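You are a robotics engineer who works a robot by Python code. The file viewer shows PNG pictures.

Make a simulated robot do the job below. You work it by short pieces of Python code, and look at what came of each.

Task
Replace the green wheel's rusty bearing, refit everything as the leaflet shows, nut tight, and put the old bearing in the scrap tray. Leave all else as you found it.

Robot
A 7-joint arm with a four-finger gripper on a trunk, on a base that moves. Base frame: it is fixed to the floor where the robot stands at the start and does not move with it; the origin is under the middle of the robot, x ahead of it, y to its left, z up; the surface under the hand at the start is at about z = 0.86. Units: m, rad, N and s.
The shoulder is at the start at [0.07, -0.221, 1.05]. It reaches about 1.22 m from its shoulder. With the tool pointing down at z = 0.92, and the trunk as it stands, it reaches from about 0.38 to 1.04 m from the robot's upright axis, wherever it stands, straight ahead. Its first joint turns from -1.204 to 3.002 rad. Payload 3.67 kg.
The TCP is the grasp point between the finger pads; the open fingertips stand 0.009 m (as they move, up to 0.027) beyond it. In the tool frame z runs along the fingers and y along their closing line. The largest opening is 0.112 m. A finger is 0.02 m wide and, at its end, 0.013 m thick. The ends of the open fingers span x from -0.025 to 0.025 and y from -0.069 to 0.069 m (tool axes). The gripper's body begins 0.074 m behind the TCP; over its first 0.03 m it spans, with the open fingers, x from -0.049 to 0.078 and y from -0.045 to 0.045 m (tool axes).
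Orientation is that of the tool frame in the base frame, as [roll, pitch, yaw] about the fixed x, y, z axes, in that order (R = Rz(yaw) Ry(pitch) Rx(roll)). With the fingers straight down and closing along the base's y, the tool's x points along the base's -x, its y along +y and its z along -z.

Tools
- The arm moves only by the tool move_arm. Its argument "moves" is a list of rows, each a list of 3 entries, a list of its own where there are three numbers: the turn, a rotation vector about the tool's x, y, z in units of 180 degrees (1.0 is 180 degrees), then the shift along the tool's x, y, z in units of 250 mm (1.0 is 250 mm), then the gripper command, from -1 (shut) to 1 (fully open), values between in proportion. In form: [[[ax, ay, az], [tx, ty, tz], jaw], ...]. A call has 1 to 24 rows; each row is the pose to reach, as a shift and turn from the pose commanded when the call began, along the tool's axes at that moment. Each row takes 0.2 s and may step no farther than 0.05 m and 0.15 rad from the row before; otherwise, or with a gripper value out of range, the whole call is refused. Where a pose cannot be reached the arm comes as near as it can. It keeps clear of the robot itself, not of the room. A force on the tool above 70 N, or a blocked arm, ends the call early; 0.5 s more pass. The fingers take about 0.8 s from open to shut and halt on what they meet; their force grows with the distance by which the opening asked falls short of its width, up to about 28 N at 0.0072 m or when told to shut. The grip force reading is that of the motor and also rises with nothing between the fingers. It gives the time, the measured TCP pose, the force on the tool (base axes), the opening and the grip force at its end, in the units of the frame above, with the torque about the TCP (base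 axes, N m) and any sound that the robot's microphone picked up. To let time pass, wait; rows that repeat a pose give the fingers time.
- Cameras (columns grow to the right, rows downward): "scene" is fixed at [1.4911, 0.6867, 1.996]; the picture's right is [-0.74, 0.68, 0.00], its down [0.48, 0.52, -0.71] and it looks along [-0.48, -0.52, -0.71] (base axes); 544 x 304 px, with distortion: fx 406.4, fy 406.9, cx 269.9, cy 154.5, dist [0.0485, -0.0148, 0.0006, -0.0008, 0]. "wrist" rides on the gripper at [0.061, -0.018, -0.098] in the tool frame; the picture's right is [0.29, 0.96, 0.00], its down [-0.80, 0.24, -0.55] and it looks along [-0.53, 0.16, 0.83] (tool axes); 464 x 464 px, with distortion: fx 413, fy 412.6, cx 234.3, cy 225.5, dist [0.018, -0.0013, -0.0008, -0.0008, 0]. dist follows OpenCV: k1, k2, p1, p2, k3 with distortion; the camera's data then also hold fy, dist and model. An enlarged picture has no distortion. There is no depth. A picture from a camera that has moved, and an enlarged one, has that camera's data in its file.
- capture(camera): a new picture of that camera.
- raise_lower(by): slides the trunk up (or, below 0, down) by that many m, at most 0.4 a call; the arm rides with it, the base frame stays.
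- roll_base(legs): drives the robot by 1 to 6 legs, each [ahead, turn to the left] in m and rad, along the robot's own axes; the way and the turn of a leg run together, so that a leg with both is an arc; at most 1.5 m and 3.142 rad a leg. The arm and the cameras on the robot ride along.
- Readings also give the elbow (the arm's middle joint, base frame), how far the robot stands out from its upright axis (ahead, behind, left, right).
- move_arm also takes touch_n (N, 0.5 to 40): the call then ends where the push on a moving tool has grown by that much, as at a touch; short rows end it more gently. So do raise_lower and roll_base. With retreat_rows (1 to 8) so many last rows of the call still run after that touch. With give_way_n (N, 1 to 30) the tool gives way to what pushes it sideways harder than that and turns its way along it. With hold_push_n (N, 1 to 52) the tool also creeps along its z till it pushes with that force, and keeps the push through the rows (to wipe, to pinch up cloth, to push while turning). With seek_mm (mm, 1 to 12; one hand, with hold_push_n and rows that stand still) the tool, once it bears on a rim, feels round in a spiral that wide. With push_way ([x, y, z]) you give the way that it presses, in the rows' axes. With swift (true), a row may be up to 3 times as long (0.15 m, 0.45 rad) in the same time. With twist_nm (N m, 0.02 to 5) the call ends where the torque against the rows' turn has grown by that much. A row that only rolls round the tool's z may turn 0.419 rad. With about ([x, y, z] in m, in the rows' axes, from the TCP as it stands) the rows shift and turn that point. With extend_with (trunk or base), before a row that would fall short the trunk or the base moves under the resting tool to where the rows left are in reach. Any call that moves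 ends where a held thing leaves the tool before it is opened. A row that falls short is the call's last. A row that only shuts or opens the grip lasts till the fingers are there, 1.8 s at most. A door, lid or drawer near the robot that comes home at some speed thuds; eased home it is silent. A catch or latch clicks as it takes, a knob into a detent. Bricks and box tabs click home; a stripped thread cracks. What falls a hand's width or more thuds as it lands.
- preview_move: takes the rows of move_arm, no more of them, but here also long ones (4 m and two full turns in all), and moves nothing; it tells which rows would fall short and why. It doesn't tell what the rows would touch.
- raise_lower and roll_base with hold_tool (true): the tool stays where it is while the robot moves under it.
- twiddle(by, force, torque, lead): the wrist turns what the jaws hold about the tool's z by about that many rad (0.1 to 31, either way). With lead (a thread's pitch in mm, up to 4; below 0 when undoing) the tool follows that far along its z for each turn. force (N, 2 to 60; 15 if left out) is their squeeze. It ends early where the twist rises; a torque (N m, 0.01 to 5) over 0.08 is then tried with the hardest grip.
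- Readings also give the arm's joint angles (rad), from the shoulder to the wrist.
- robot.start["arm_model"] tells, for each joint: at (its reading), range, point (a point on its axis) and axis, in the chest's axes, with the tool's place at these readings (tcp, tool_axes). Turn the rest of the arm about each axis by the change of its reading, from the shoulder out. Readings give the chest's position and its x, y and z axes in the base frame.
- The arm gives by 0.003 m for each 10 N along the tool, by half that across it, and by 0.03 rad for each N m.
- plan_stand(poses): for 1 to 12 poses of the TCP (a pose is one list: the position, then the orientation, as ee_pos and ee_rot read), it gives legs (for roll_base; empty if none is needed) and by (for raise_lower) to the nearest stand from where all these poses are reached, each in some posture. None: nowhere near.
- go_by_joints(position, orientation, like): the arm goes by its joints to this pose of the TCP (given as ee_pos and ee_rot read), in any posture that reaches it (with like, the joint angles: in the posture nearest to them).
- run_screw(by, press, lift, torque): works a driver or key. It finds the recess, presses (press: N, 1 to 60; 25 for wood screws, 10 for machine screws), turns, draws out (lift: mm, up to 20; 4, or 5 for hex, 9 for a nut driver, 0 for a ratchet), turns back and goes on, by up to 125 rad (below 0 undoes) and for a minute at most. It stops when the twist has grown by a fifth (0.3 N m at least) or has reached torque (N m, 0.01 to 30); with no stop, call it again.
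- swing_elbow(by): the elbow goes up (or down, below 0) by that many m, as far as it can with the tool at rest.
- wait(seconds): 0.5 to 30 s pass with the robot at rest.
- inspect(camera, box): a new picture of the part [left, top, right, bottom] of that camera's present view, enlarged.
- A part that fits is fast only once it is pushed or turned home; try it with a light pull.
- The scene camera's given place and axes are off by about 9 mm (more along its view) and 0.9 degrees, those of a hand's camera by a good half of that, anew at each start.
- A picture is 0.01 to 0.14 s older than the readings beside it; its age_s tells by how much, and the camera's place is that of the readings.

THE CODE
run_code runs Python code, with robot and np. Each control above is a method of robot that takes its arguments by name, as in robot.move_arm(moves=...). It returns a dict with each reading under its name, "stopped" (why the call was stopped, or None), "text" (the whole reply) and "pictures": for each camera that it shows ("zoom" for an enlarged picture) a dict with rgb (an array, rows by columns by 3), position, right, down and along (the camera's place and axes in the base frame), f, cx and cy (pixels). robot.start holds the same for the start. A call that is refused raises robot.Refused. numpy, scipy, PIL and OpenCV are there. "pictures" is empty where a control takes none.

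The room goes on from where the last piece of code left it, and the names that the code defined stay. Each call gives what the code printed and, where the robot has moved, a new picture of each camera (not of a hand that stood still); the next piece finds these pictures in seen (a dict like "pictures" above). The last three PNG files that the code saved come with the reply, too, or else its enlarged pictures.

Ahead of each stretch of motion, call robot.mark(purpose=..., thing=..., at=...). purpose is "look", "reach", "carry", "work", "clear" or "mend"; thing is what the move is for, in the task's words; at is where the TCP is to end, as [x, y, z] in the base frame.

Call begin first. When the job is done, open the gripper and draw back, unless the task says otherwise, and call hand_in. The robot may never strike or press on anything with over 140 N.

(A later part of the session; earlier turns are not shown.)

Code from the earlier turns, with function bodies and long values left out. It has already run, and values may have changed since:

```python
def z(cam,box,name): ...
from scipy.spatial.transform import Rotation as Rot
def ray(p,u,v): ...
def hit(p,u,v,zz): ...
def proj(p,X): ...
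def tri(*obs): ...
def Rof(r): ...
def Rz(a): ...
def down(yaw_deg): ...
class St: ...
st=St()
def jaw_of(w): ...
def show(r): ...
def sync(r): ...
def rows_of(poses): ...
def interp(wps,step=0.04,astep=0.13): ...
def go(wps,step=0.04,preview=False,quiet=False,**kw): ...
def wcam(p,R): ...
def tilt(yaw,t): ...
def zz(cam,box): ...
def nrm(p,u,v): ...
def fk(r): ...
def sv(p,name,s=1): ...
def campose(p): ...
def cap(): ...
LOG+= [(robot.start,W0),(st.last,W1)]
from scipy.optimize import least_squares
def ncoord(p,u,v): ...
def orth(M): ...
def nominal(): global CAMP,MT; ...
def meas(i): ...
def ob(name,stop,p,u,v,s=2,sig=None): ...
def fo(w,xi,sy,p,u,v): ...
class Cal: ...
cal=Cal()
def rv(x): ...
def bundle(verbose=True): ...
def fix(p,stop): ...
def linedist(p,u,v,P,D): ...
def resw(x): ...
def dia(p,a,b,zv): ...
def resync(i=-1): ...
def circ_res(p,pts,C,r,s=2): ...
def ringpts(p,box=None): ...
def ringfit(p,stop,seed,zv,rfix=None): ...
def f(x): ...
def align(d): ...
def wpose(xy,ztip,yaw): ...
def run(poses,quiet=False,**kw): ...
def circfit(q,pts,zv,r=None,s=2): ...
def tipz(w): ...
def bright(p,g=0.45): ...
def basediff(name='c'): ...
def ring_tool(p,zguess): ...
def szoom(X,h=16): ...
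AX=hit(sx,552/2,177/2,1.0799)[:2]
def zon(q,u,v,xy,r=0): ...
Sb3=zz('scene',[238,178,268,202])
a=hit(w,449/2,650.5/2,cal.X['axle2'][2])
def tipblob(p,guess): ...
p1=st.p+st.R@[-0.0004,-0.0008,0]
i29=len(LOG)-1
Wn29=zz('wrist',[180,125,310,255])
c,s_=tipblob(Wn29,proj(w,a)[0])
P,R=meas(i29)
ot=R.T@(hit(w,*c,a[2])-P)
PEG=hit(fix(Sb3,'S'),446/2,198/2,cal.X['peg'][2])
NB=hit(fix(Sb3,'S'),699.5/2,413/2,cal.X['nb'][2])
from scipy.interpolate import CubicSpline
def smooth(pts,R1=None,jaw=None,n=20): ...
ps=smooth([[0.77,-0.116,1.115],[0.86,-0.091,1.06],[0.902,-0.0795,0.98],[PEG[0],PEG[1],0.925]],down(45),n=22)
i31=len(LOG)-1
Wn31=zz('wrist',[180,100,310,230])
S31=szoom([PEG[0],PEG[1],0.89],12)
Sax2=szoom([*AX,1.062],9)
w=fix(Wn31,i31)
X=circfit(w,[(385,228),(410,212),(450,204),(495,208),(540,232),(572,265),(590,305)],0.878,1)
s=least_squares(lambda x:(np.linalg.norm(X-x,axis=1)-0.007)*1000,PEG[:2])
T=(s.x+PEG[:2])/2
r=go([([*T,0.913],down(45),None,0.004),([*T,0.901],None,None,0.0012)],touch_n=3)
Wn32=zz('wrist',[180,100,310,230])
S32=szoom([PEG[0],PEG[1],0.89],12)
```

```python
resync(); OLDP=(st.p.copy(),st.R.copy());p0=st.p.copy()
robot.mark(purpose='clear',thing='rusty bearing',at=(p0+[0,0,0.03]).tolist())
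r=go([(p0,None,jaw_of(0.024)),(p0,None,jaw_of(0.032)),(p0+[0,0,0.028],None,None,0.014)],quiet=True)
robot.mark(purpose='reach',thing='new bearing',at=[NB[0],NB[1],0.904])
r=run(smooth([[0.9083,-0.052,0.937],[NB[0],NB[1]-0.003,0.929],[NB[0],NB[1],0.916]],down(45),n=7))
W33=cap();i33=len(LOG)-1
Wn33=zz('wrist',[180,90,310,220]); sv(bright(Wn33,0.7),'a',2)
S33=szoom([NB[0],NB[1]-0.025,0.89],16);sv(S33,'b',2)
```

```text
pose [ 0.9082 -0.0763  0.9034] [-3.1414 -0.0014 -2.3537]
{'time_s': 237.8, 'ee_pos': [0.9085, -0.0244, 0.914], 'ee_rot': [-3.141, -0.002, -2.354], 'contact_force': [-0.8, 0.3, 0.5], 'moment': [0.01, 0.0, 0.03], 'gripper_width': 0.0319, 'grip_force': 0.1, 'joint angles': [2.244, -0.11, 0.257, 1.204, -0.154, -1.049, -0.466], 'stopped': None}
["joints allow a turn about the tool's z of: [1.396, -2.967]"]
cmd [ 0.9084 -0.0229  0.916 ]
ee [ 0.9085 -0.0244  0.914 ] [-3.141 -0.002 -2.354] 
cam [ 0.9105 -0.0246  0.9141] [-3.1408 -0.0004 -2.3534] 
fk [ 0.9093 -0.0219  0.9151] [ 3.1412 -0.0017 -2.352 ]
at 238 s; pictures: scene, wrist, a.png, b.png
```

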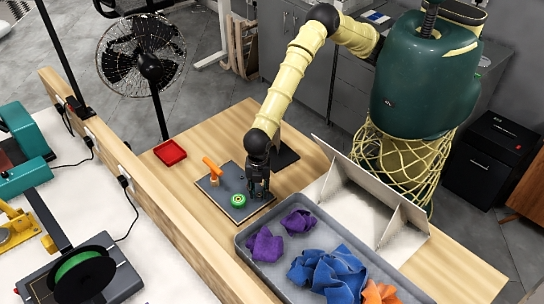

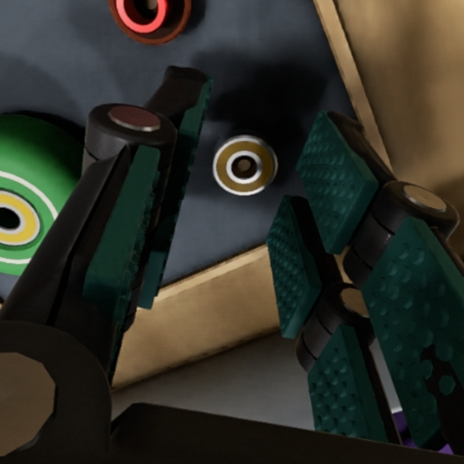

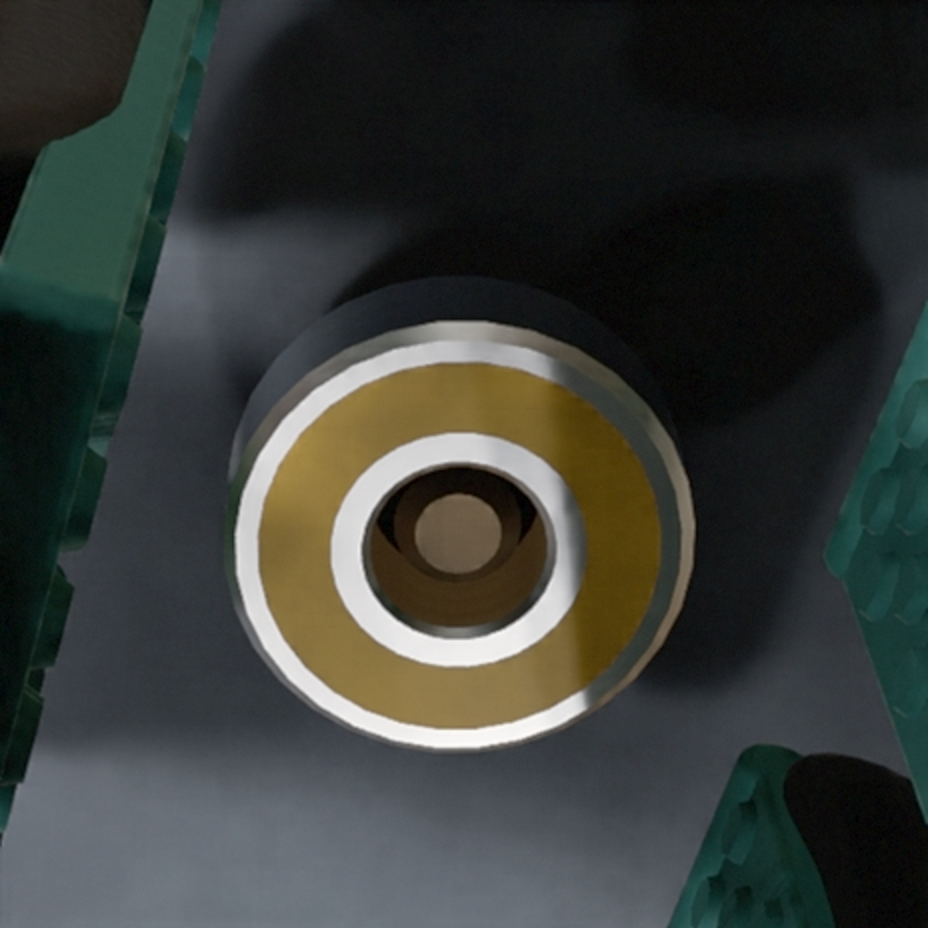

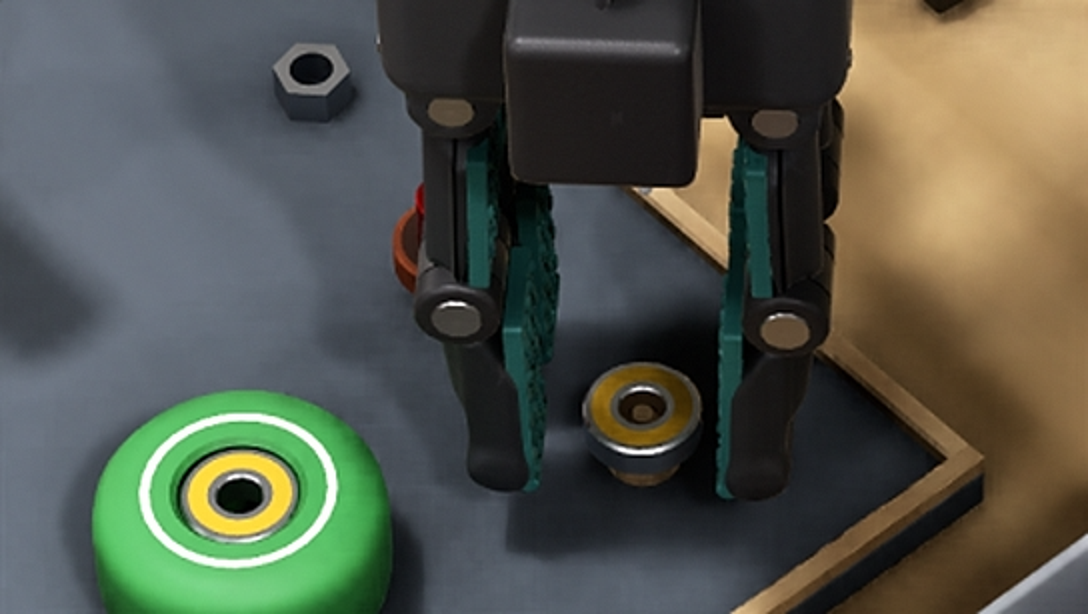

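```python
ob('nb2',i33,Wn33,459,552);ob('nb2','S',Sb3,699.5,413);bundle(False);resync()
c=circfit(fix(Wn33,i33),[(259,545),(459,362),(660,548),(459,729)],cal.X['nb'][2]);print(c,cal.X['nb2'])
r=go([([c[0],c[1],0.9038],down(45),jaw_of(0.027),0.004)],quiet=True)
p1=st.p.copy()
r=go([(p1,None,jaw_of(0.023)),(p1,None,jaw_of(0.019)),(p1,None,jaw_of(0.015)),(p1,None,None)])
W34=cap();i34=len(LOG)-1
Wn34=zz('wrist',[180,110,310,240]); sv(bright(Wn34,0.7),'a',2)
if 0.017<r['gripper_width']<0.022:
    AX=cal.X['axle2'][:2].copy()
    robot.mark(purpose='carry',thing='new bearing',at=[AX[0],AX[1],1.070])
    resync()
    r=go([(st.p+[0,0,0.012],down(45),None,0.006)],quiet=True)
    r=run(smooth([[0.903,-0.027,0.99],[0.85,-0.06,1.09],[0.76,-0.108,1.145],[0.724,-0.127,1.14],[*AX,1.126]],down(45),n=17))
    W35=cap();i35=len(LOG)-1
    Wn35=zz('wrist',[180,90,310,220]); sv(bright(Wn35,0.7),'b',2)
    S35=szoom([*AX,1.085],12);sv(S35,'c',2)
```

```text
pose [ 0.9093 -0.0236  0.9144] [-3.1413 -0.0014 -2.3532]
[ 0.9089 -0.0228  0.0093] [ 0.9088 -0.0229  0.8856]
{'time_s': 239.9, 'ee_pos': [0.9079, -0.0232, 0.904], 'ee_rot': [3.138, 0.006, -2.363], 'contact_force': [0.1, -1.2, -0.2], 'moment': [0.03, 0.03, 0.01], 'gripper_width': 0.019, 'grip_force': 13.3, 'joint angles': [2.238, -0.108, 0.255, 1.215, -0.15, -1.026, -0.459], 'stopped': None}
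['mean force: [0.39, 0.46, -0.05]', "joints allow a turn about the tool's z of: [1.396, -2.967]"]
cmd [ 0.9089 -0.0228  0.9038]
ee [ 0.9079 -0.0232  0.904 ] [ 3.138  0.006 -2.363] 
cam [ 0.9087 -0.0234  0.9038] [ 3.1392  0.0085 -2.3617] 
fk [ 0.909  -0.0226  0.9054] [ 3.1388  0.0067 -2.3624]
pose [ 0.9085 -0.023   0.9044] [ 3.1387  0.0071 -2.3624]
{'time_s': 244.7, 'ee_pos': [0.7183, -0.129, 1.1272], 'ee_rot': [-3.137, 0.0, -2.355], 'contact_force': [-0.4, 0.1, 0.0], 'moment': [-0.01, 0.0, 0.01], 'gripper_width': 0.019, 'grip_force': 11.9, 'joint angles': [2.782, 0.065, 0.246, 1.689, -0.168, -1.121, -0.504], 'stopped': None}
["joints allow a turn about the tool's z of: [1.396, -3.142]"]
cmd [ 0.7192 -0.1294  1.126 ]
ee [ 0.7183 -0.129   1.1272] [-3.137  0.    -2.355] 
cam [ 0.7182 -0.1279  1.1272] [-3.1355 -0.002  -2.3542] 
fk [ 0.7199 -0.1287  1.1275] [-3.1361 -0.0027 -2.3547]
at 245 s; pictures: scene, wrist, a.png, b.png, c.png
```

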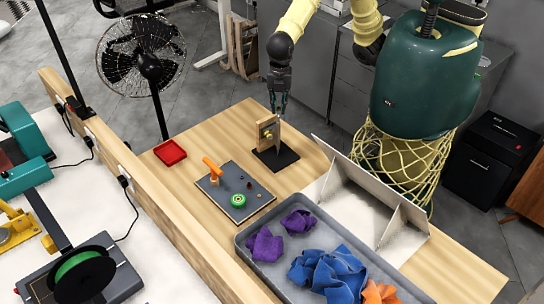

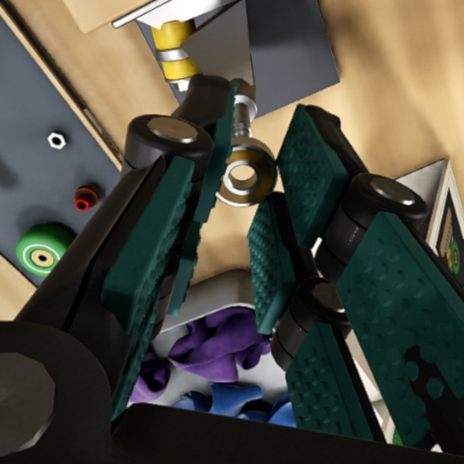

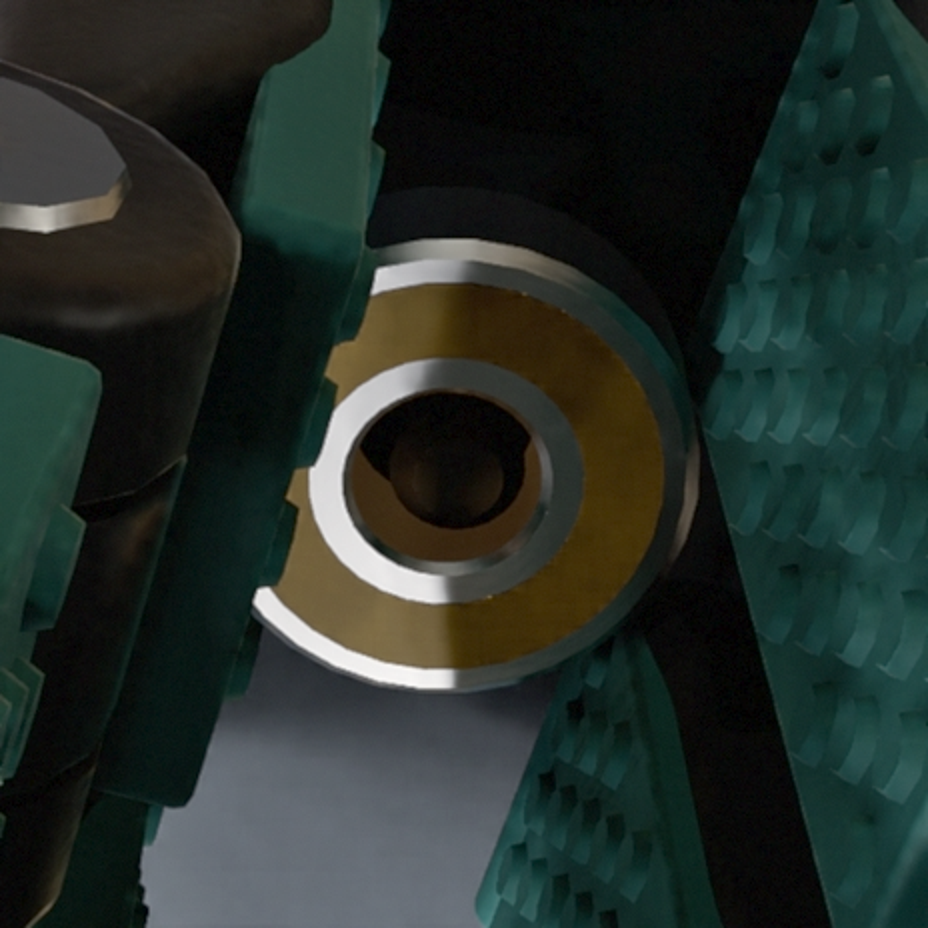

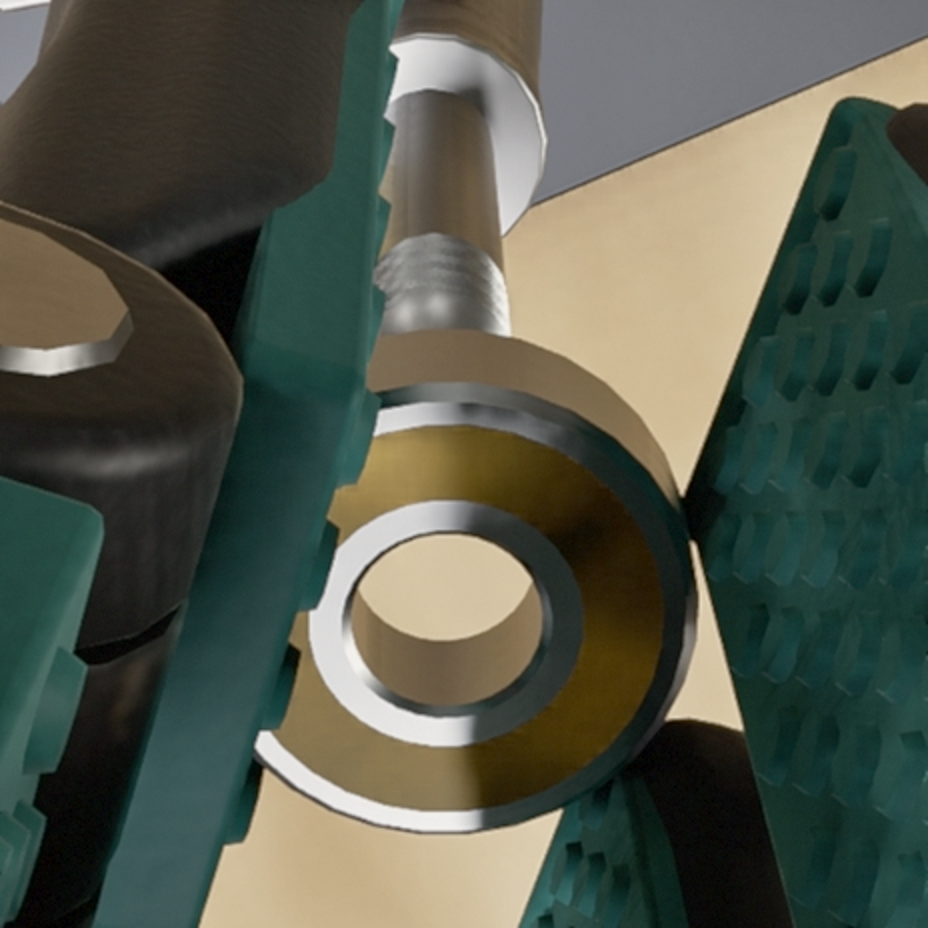

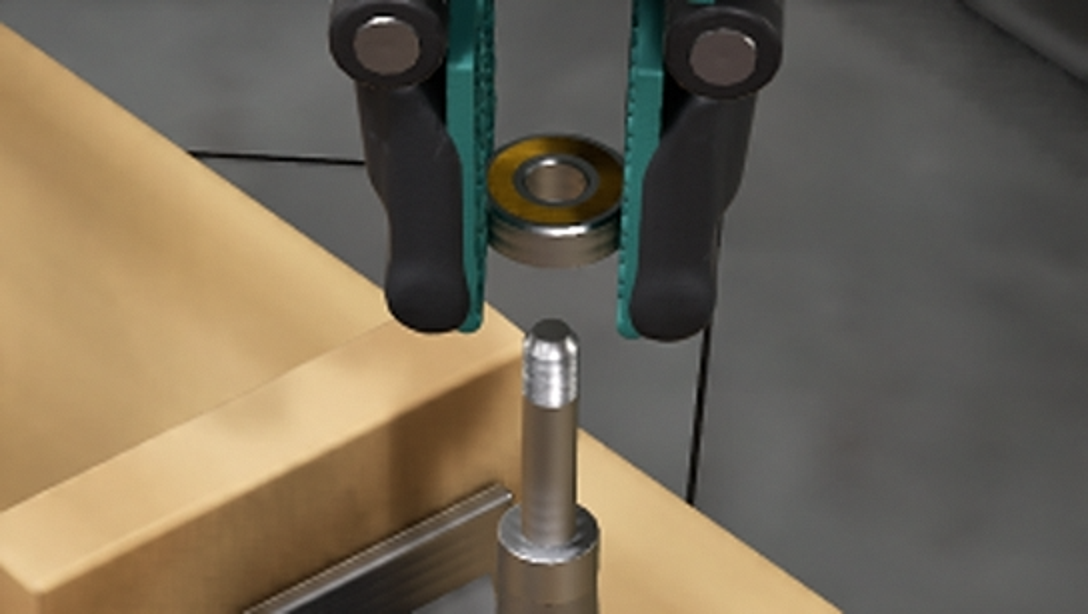

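```python
Wsp=zz('wrist',[40,120,130,230]); 
sx=fix(Sax2,'S');AX=hit(sx,552/2,177/2,cal.X['axle2'][2])[:2];ZT=cal.X['axle2'][2]
zc=zon(sx,550,430,AX);rc=dia(sx,(486,430),(614,430),zc)/2;zth=zon(sx,552,275,AX,0.004);print(AX,ZT,zc,rc,zth)
def axle_fix(p,i,collar,foot=(),thread=()):
    w=fix(p,i)
    def f(x): return np.array(circ_res(w,collar,np.r_[x,zc],rc)+circ_res(w,foot,np.r_[x,zc],0.004)+circ_res(w,thread,np.r_[x,zth],0.004))*1000
    s=least_squares(f,AX,x_scale=0.001);P,R=meas(i);print('axle seen',s.x,s.fun.round(2))
    return P+np.r_[AX-s.x,0],R
P35=axle_fix(Wn35,i35,[(395,39),(430,33),(475,42),(515,70),(540,105),(548,145),(540,185),(510,232)],[(402,97),(430,89),(470,96)],[(400,244),(435,233),(475,245)])
print(P35[0],tri((fix(Wn35,P35),446/2,626/2),(fix(S35,'S'),556/2,180/2)))
wT=fix(Wn35,'T')
for zv in(0.018,0.019,0.020): print(zv,circfit(wT,[(372,437),(450,425),(570,462),(664,620),(590,765),(450,811),(330,782),(272,732)],zv))
c33=circfit(fix(Wn33,i33),[(259,545),(459,362),(660,548),(459,729)],cal.X['nb2'][2]);print(c33[2])
```

```text
[ 0.7193 -0.1294] 1.0801348037993963 1.043199807167339 0.007236511237571885 1.0693431406828973
axle seen [ 0.7188 -0.1288] [-0.04 -0.02 -0.05 -0.1   0.02  0.   -0.1  -0.07 -0.22 -0.16  0.17  0.07
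  0.18  0.08]
[ 0.7193 -0.1292  1.1273] (array([ 0.7192, -0.1291,  1.1066]), [np.float64(0.00027164384678449887), np.float64(0.0002716438467845015)])
0.018 [ 0.0013 -0.0004  0.0092]
0.019 [ 0.0008 -0.0002  0.0093]
0.02 [ 0.0003 -0.0001  0.0094]
0.009243502461277928
at 245 s; pictures: 263_zoom.png
```

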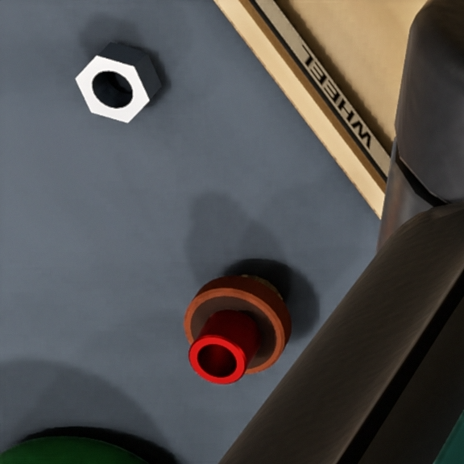

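```python
st.p,st.R=P35
T=AX-(down(45)@[0.0005,-0.0002,0])[:2]
r=go([([*T,1.111],down(45),None,0.006),([*T,1.099],None,None,0.002),([*T,1.074],None,None,0.004),([*T,1.067],None,None,0.0012)],touch_n=3.5)
W36=cap();i36=len(LOG)-1
Wn36=zz('wrist',[180,125,310,255]); sv(bright(Wn36,0.7),'a',2)
S36=szoom([*AX,1.062],12);sv(S36,'b',2)
```

```text
{'time_s': 247.0, 'ee_pos': [0.719, -0.1295, 1.1043], 'ee_rot': [3.139, 0.0, -2.353], 'contact_force': [-0.5, 0.1, 0.2], 'moment': [0.03, 0.03, 0.02], 'gripper_width': 0.019, 'grip_force': 12.4, 'joint angles': [2.763, 0.066, 0.244, 1.712, -0.168, -1.084, -0.503], 'stopped': "stopped in row 9: the force on the tool changed by as much as was asked; the commanded pose now lies on the row's line, as far along as the tool got"}
["joints allow a turn about the tool's z of: [1.396, -3.142]", "stopped in row 9: the force on the tool changed by as much as was asked; the commanded pose now lies on the row's line, as far along as the tool got"]
cmd [ 0.719  -0.1295  1.1043]
ee [ 0.719  -0.1295  1.1043] [ 3.139  0.    -2.353] 
cam [ 0.7197 -0.1282  1.1046] [ 3.1376 -0.0031 -2.3531] 
fk [ 0.7197 -0.1282  1.1051] [ 3.1389 -0.0025 -2.3543]
at 247 s; pictures: scene, wrist, a.png, b.png
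```

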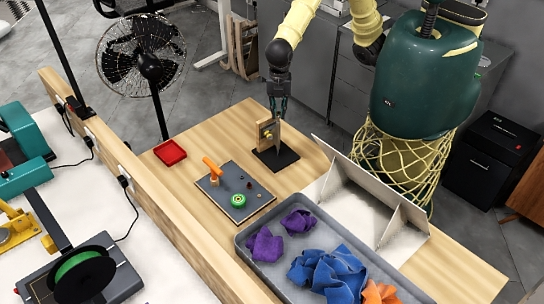

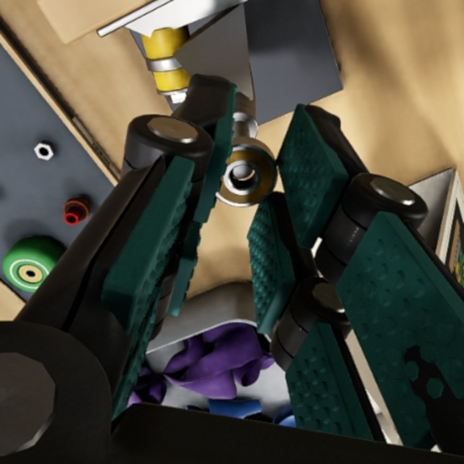

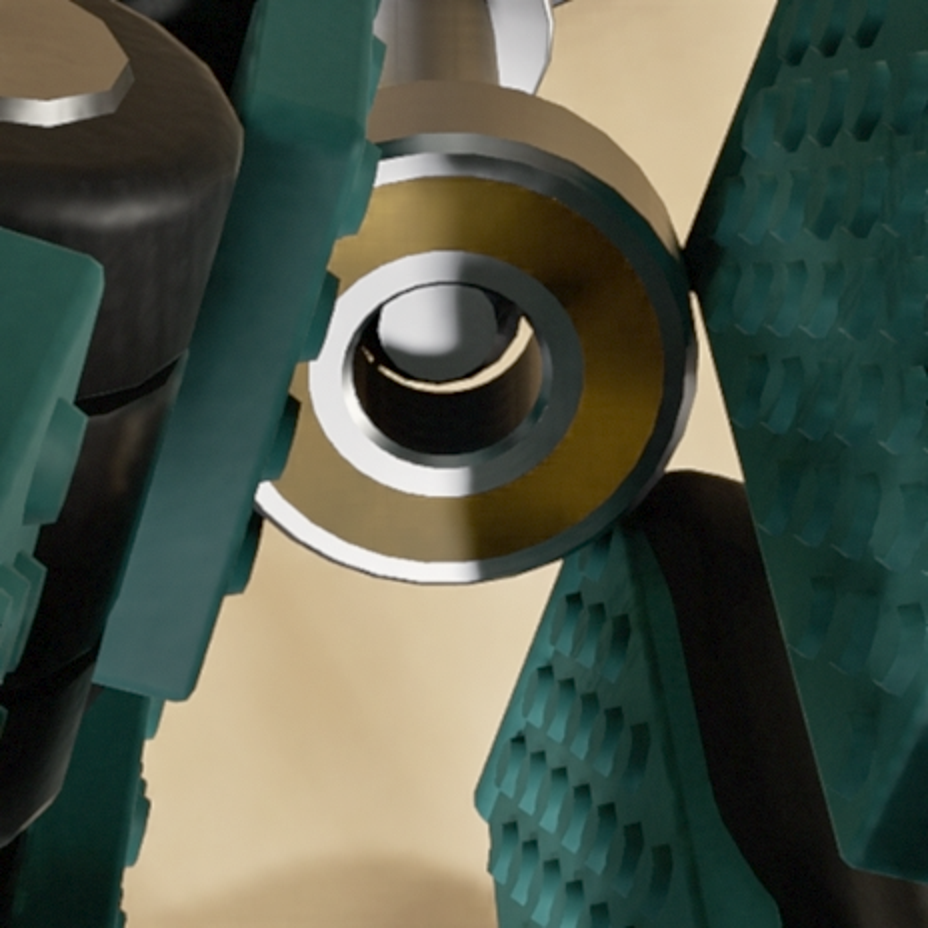

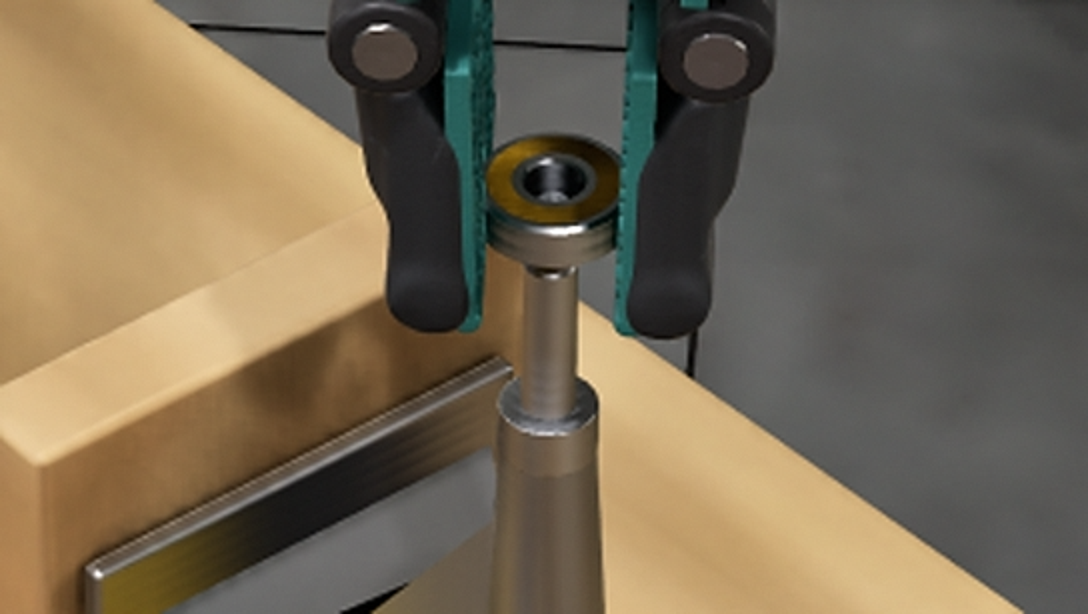

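```python
resync()
wT=fix(Wn36,'T');a=hit(wT,437/2,330/2,st.p[2]-ZT);b=hit(wT,446/2,376/2,0.0195);print(a,b)
d=a-b;d[2]=0;d=np.clip(d,-0.0008,0.0008);print(d)
T=(st.p+st.R@d)[:2]
r=go([([*T,st.p[2]],None,None),([*T,1.098],None,None,0.002),([*T,1.074],None,None,0.004),([*T,1.067],None,None,0.0012)],touch_n=4)
W37=cap();i37=len(LOG)-1
Wn37=zz('wrist',[180,125,310,255]); sv(bright(Wn37,0.7),'a',2)
S37=szoom([*AX,1.062],12);sv(S37,'b',2)
```

```text
pose [ 0.7195 -0.1286  1.1047] [ 3.1385 -0.0019 -2.3535]
[ 0.0002 -0.0005  0.0245] [ 0.0006 -0.0003  0.0195]
[-0.0004 -0.0002  0.    ]
{'time_s': 250.9, 'ee_pos': [0.7187, -0.1287, 1.0697], 'ee_rot': [3.141, 0.0, -2.353], 'contact_force': [2.4, -2.2, 1.5], 'moment': [-0.06, -0.05, 0.0], 'gripper_width': 0.019, 'grip_force': 12.4, 'joint angles': [2.737, 0.061, 0.239, 1.747, -0.175, -1.019, -0.497], 'stopped': "stopped in row 17: the force on the tool changed by as much as was asked; the commanded pose now lies on the row's line, as far along as the tool got"}
["joints allow a turn about the tool's z of: [1.396, -3.142]", "stopped in row 17: the force on the tool changed by as much as was asked; the commanded pose now lies on the row's line, as far along as the tool got"]
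cmd [ 0.7187 -0.1287  1.0697]
ee [ 0.7187 -0.1287  1.0697] [ 3.141  0.    -2.353] 
cam [ 0.7198 -0.1289  1.0708] [ 3.1411 -0.0015 -2.3532] 
fk [ 0.7201 -0.1278  1.0723] [-3.1412 -0.0004 -2.3543]
at 251 s; pictures: scene, wrist, a.png, b.png
```

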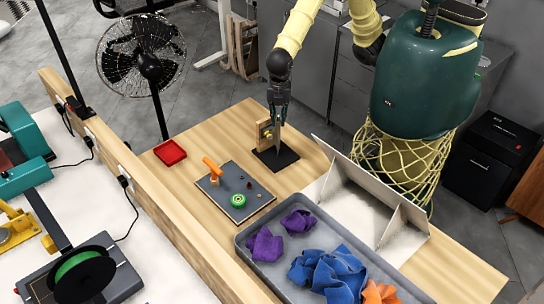

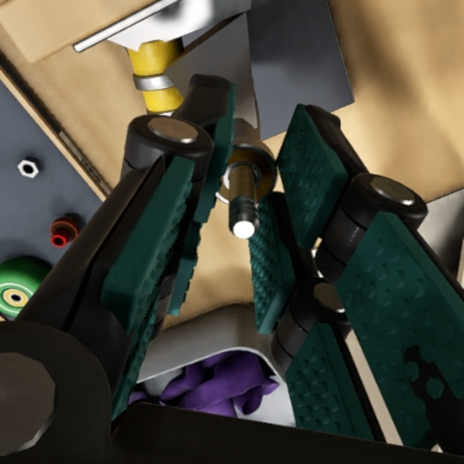

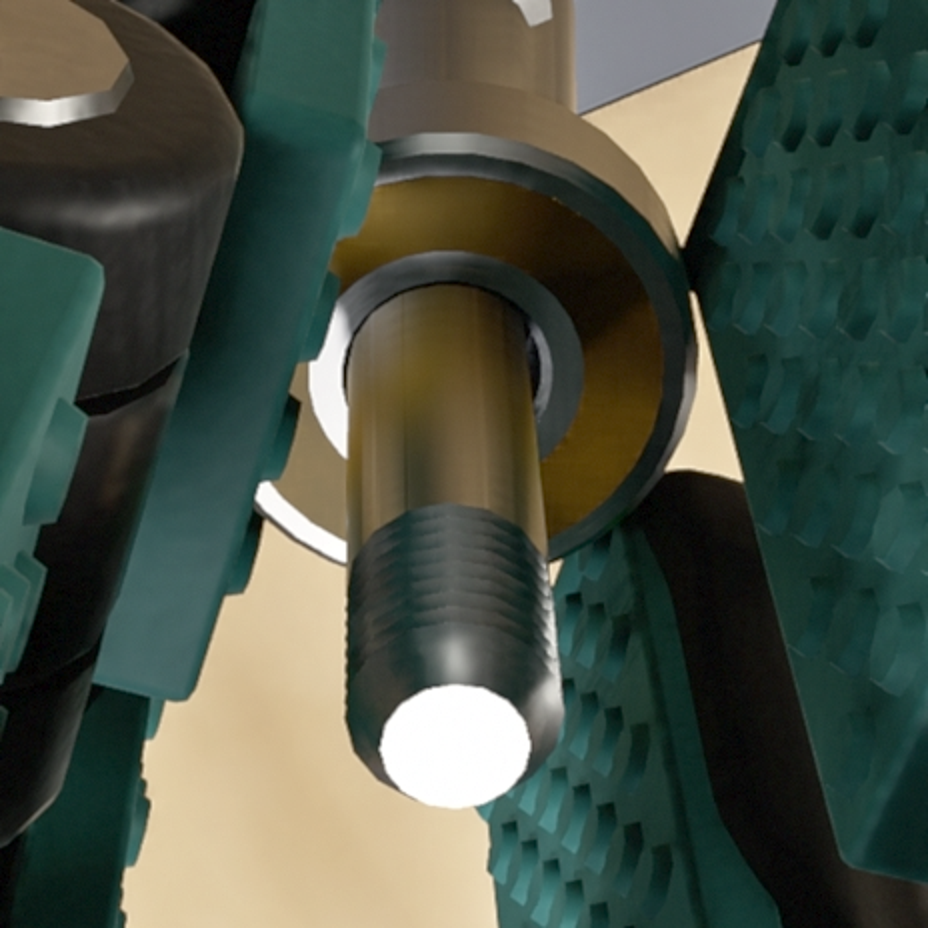

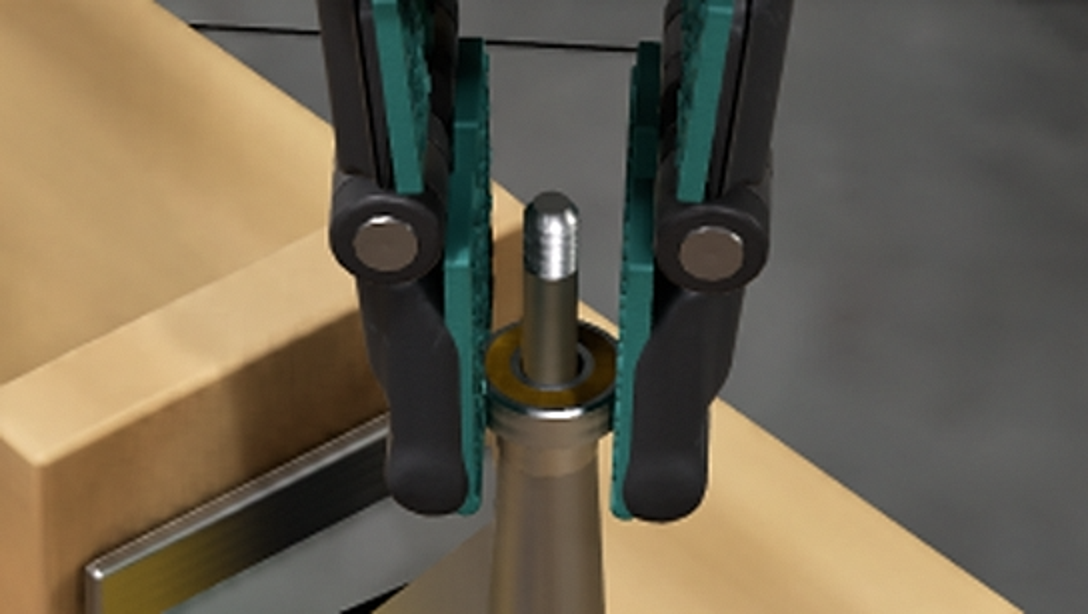

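```python
resync();p0=st.p.copy()
Ssp=szoom([PEG[0],PEG[1],0.89],9);sv(Ssp,'c',2)
robot.mark(purpose='clear',thing='new bearing',at=(p0+[0,0,0.045]).tolist())
r=go([(p0,None,jaw_of(0.028)),(p0+[0,0,0.045],None,None,0.02)],quiet=True)
SP=hit(fix(Wsp,P35),217,360,0.897);print(SP)
SP=np.r_[(SP[:2]+OLDP[0][:2])/2,0.897]
robot.mark(purpose='reach',thing='spacer',at=[SP[0],SP[1],0.9135])
r=run(smooth([[0.77,-0.116,1.122],[0.86,-0.091,1.07],[0.902,-0.079,0.99],[SP[0],SP[1],0.929]],down(45),jaw_of(0.024),n=13))
W38=cap();i38=len(LOG)-1
Wn38=zz('wrist',[180,90,310,220]); sv(bright(Wn38,0.7),'a',2)
S38=szoom([PEG[0],PEG[1],0.89],12);sv(S38,'b',2)
```

```text
pose [ 0.7195 -0.1285  1.0709] [ 3.1414 -0.0006 -2.3535]
[ 0.9089 -0.0778  0.897 ]
{'time_s': 255.3, 'ee_pos': [0.9084, -0.0761, 0.9292], 'ee_rot': [-3.14, -0.002, -2.36], 'contact_force': [0.1, 0.3, -0.2], 'moment': [0.01, -0.02, -0.01], 'gripper_width': 0.0252, 'grip_force': 0.1, 'joint angles': [2.274, -0.047, 0.237, 1.241, -0.175, -1.051, -0.506], 'stopped': None}
["joints allow a turn about the tool's z of: [1.92, -2.967]"]
cmd [ 0.9086 -0.0771  0.929 ]
ee [ 0.9084 -0.0761  0.9292] [-3.14  -0.002 -2.36 ] 
cam [ 0.9095 -0.0772  0.9305] [ 3.1405 -0.0013 -2.3588] 
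fk [ 0.9088 -0.0754  0.9298] [ 3.1414 -0.0032 -2.3576]
at 255 s; pictures: scene, wrist, c.png, a.png, b.png
```

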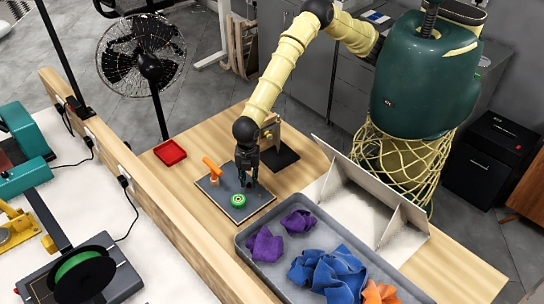

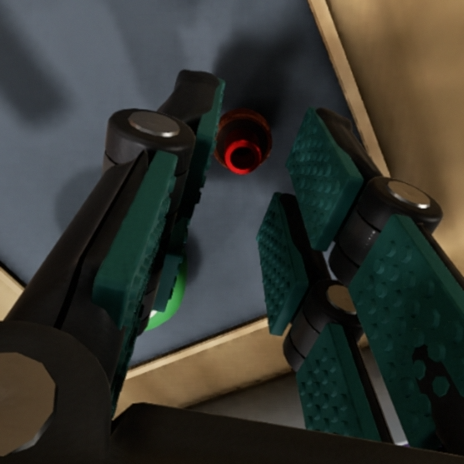

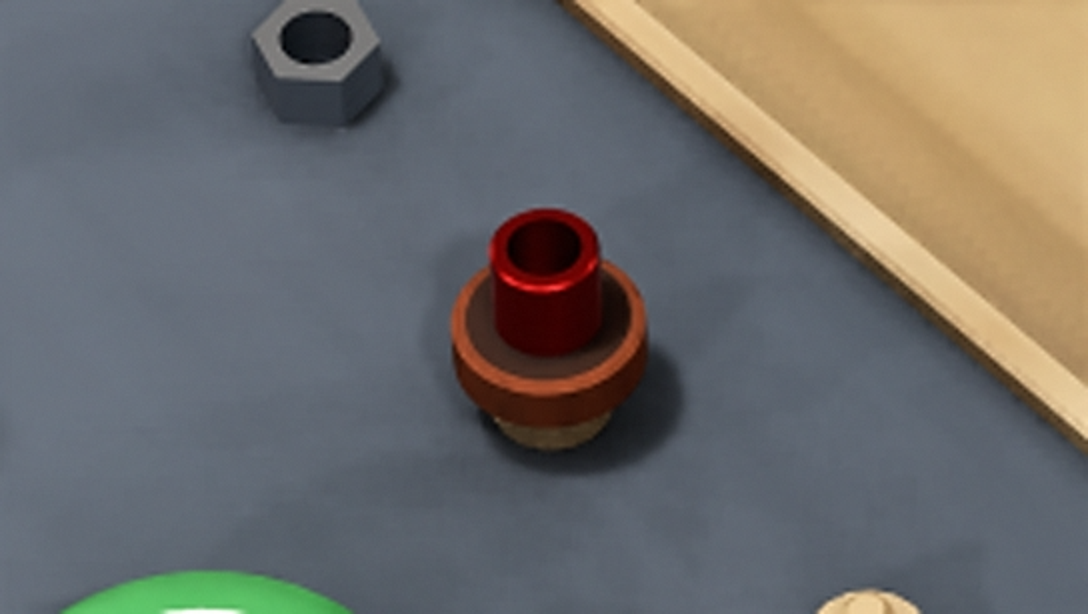

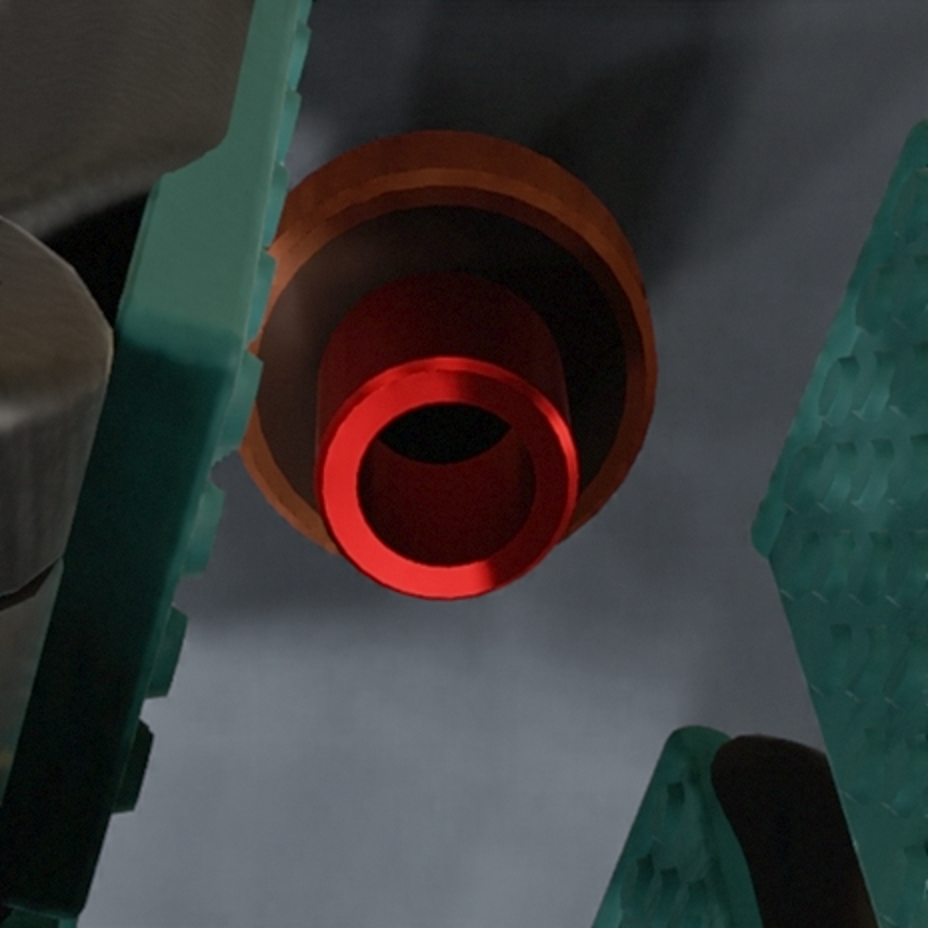

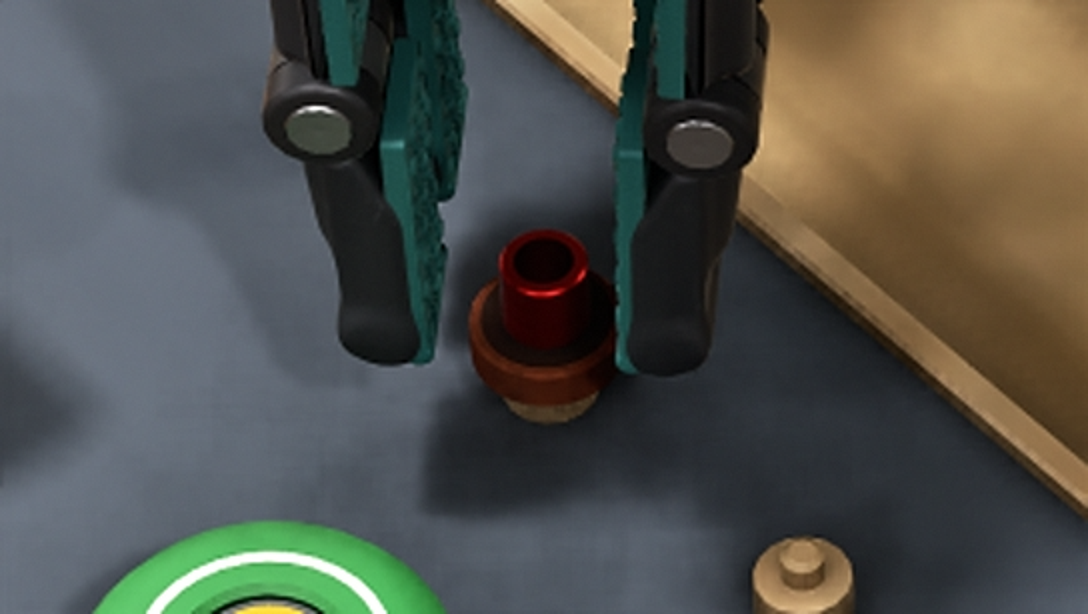

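```python
ob('sp',i38,Wn38,446,486);ob('sp','S',Ssp,544,247);bundle(False);resync();SP=cal.X['sp'].copy();print(SP)
print(circfit(fix(Wn38,i38),[(357,485),(446,402),(536,485),(446,567)],SP[2]))
r=go([([SP[0],SP[1],SP[2]-0.0095+0.0267],down(45),jaw_of(0.018),0.004)],quiet=True)
W39=cap();i39=len(LOG)-1
Wn39=zz('wrist',[180,110,310,240]); sv(bright(Wn39,0.7),'a',2)
S39=szoom([PEG[0],PEG[1],0.89],12);sv(bright(S39,0.7),'b',2)
```

```text
pose [ 0.9091 -0.0764  0.9299] [-3.1414 -0.0021 -2.3588]
[ 0.9082 -0.0776  0.8978]
[ 0.9082 -0.0776  0.0042]
ee [ 0.9079 -0.0782  0.914 ] [ 3.141 -0.002 -2.36 ] 
cam [ 0.9068 -0.0792  0.9143] [ 3.1396 -0.0013 -2.3591] 
fk [ 0.9084 -0.0774  0.9154] [ 3.14   -0.0008 -2.3591]
at 256 s; pictures: scene, wrist, a.png, b.png
```

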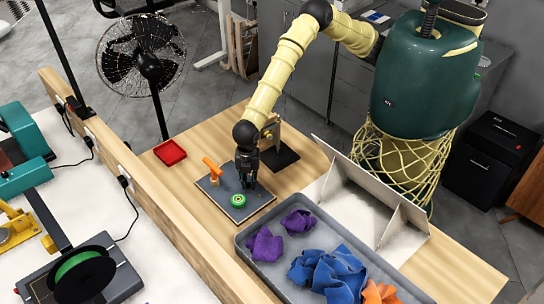

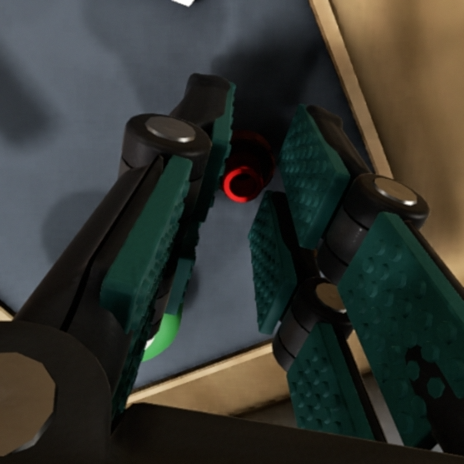

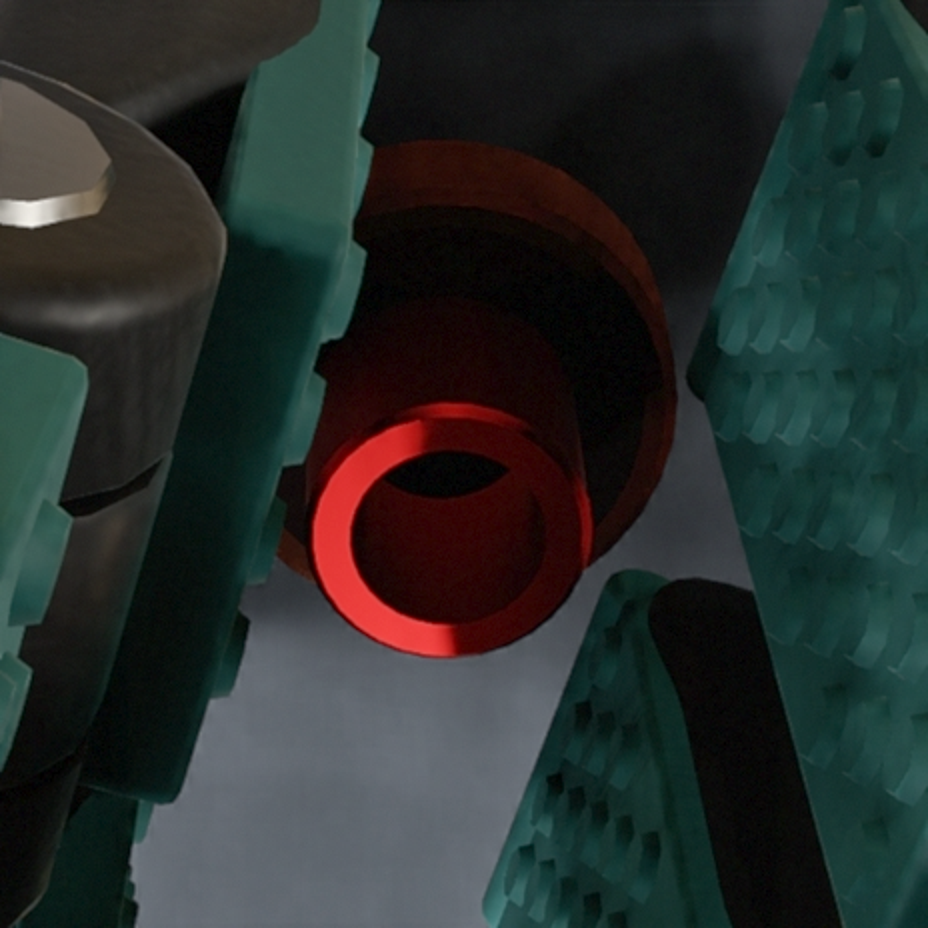

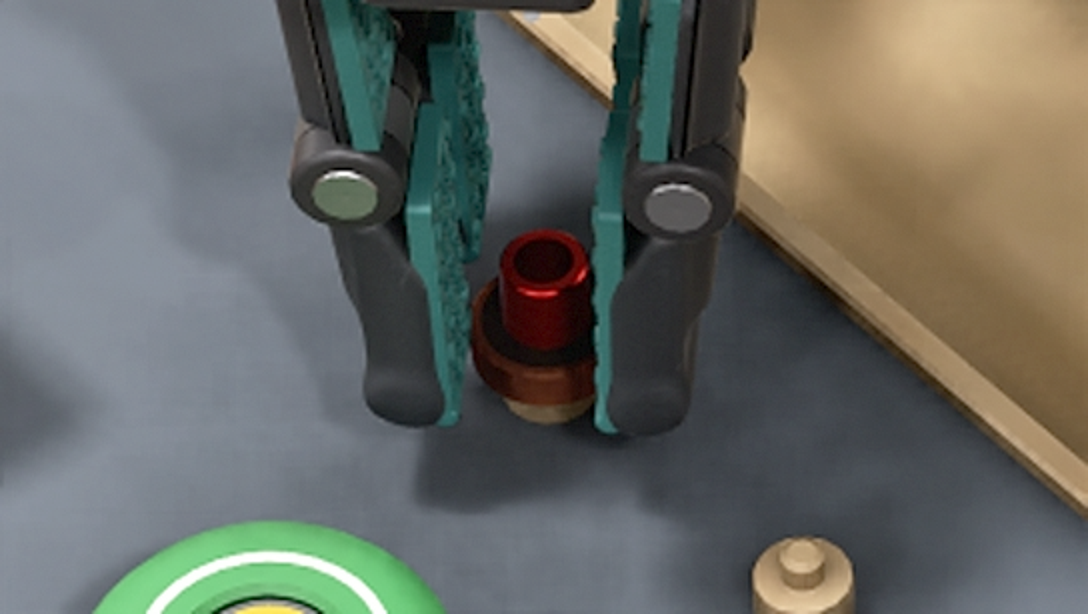

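```python
P,R=meas(i39);a=hit(fix(Wn39,'T'),449/2,539/2,P[2]-SP[2]);print(a)
p1=st.p+st.R@np.r_[np.clip(a[:2],-0.001,0.001)*0.7,0]
r=go([(p1,None,jaw_of(0.014)),(p1,None,jaw_of(0.010)),(p1,None,jaw_of(0.0065)),(p1,None,jaw_of(0.003)),(p1,None,None)])
W40=cap();i40=len(LOG)-1
Wn40=zz('wrist',[180,110,310,240]); sv(bright(Wn40,0.6),'a',2)
S40=szoom([PEG[0],PEG[1],0.89],12);sv(bright(S40,0.7),'b',2)
```

```text
[-0.0006  0.0002  0.0168]
{'time_s': 258.1, 'ee_pos': [0.9072, -0.0781, 0.9133], 'ee_rot': [3.141, -0.002, -2.36], 'contact_force': [0.2, 0.6, 0.6], 'moment': [0.0, 0.02, 0.02], 'gripper_width': 0.0061, 'grip_force': 10.1, 'joint angles': [2.262, -0.045, 0.234, 1.251, -0.176, -1.028, -0.504], 'stopped': None}
['mean force: [-0.17, -0.23, 0.38]', "joints allow a turn about the tool's z of: [1.92, -2.967]"]
cmd [ 0.9084 -0.0772  0.915 ]
ee [ 0.9072 -0.0781  0.9133] [ 3.141 -0.002 -2.36 ] 
cam [ 0.9079 -0.0781  0.9142] [ 3.1401 -0.0006 -2.3574] 
fk [ 0.9083 -0.0774  0.9155] [ 3.1401 -0.0008 -2.3611]
at 258 s; pictures: scene, wrist, a.png, b.png
```

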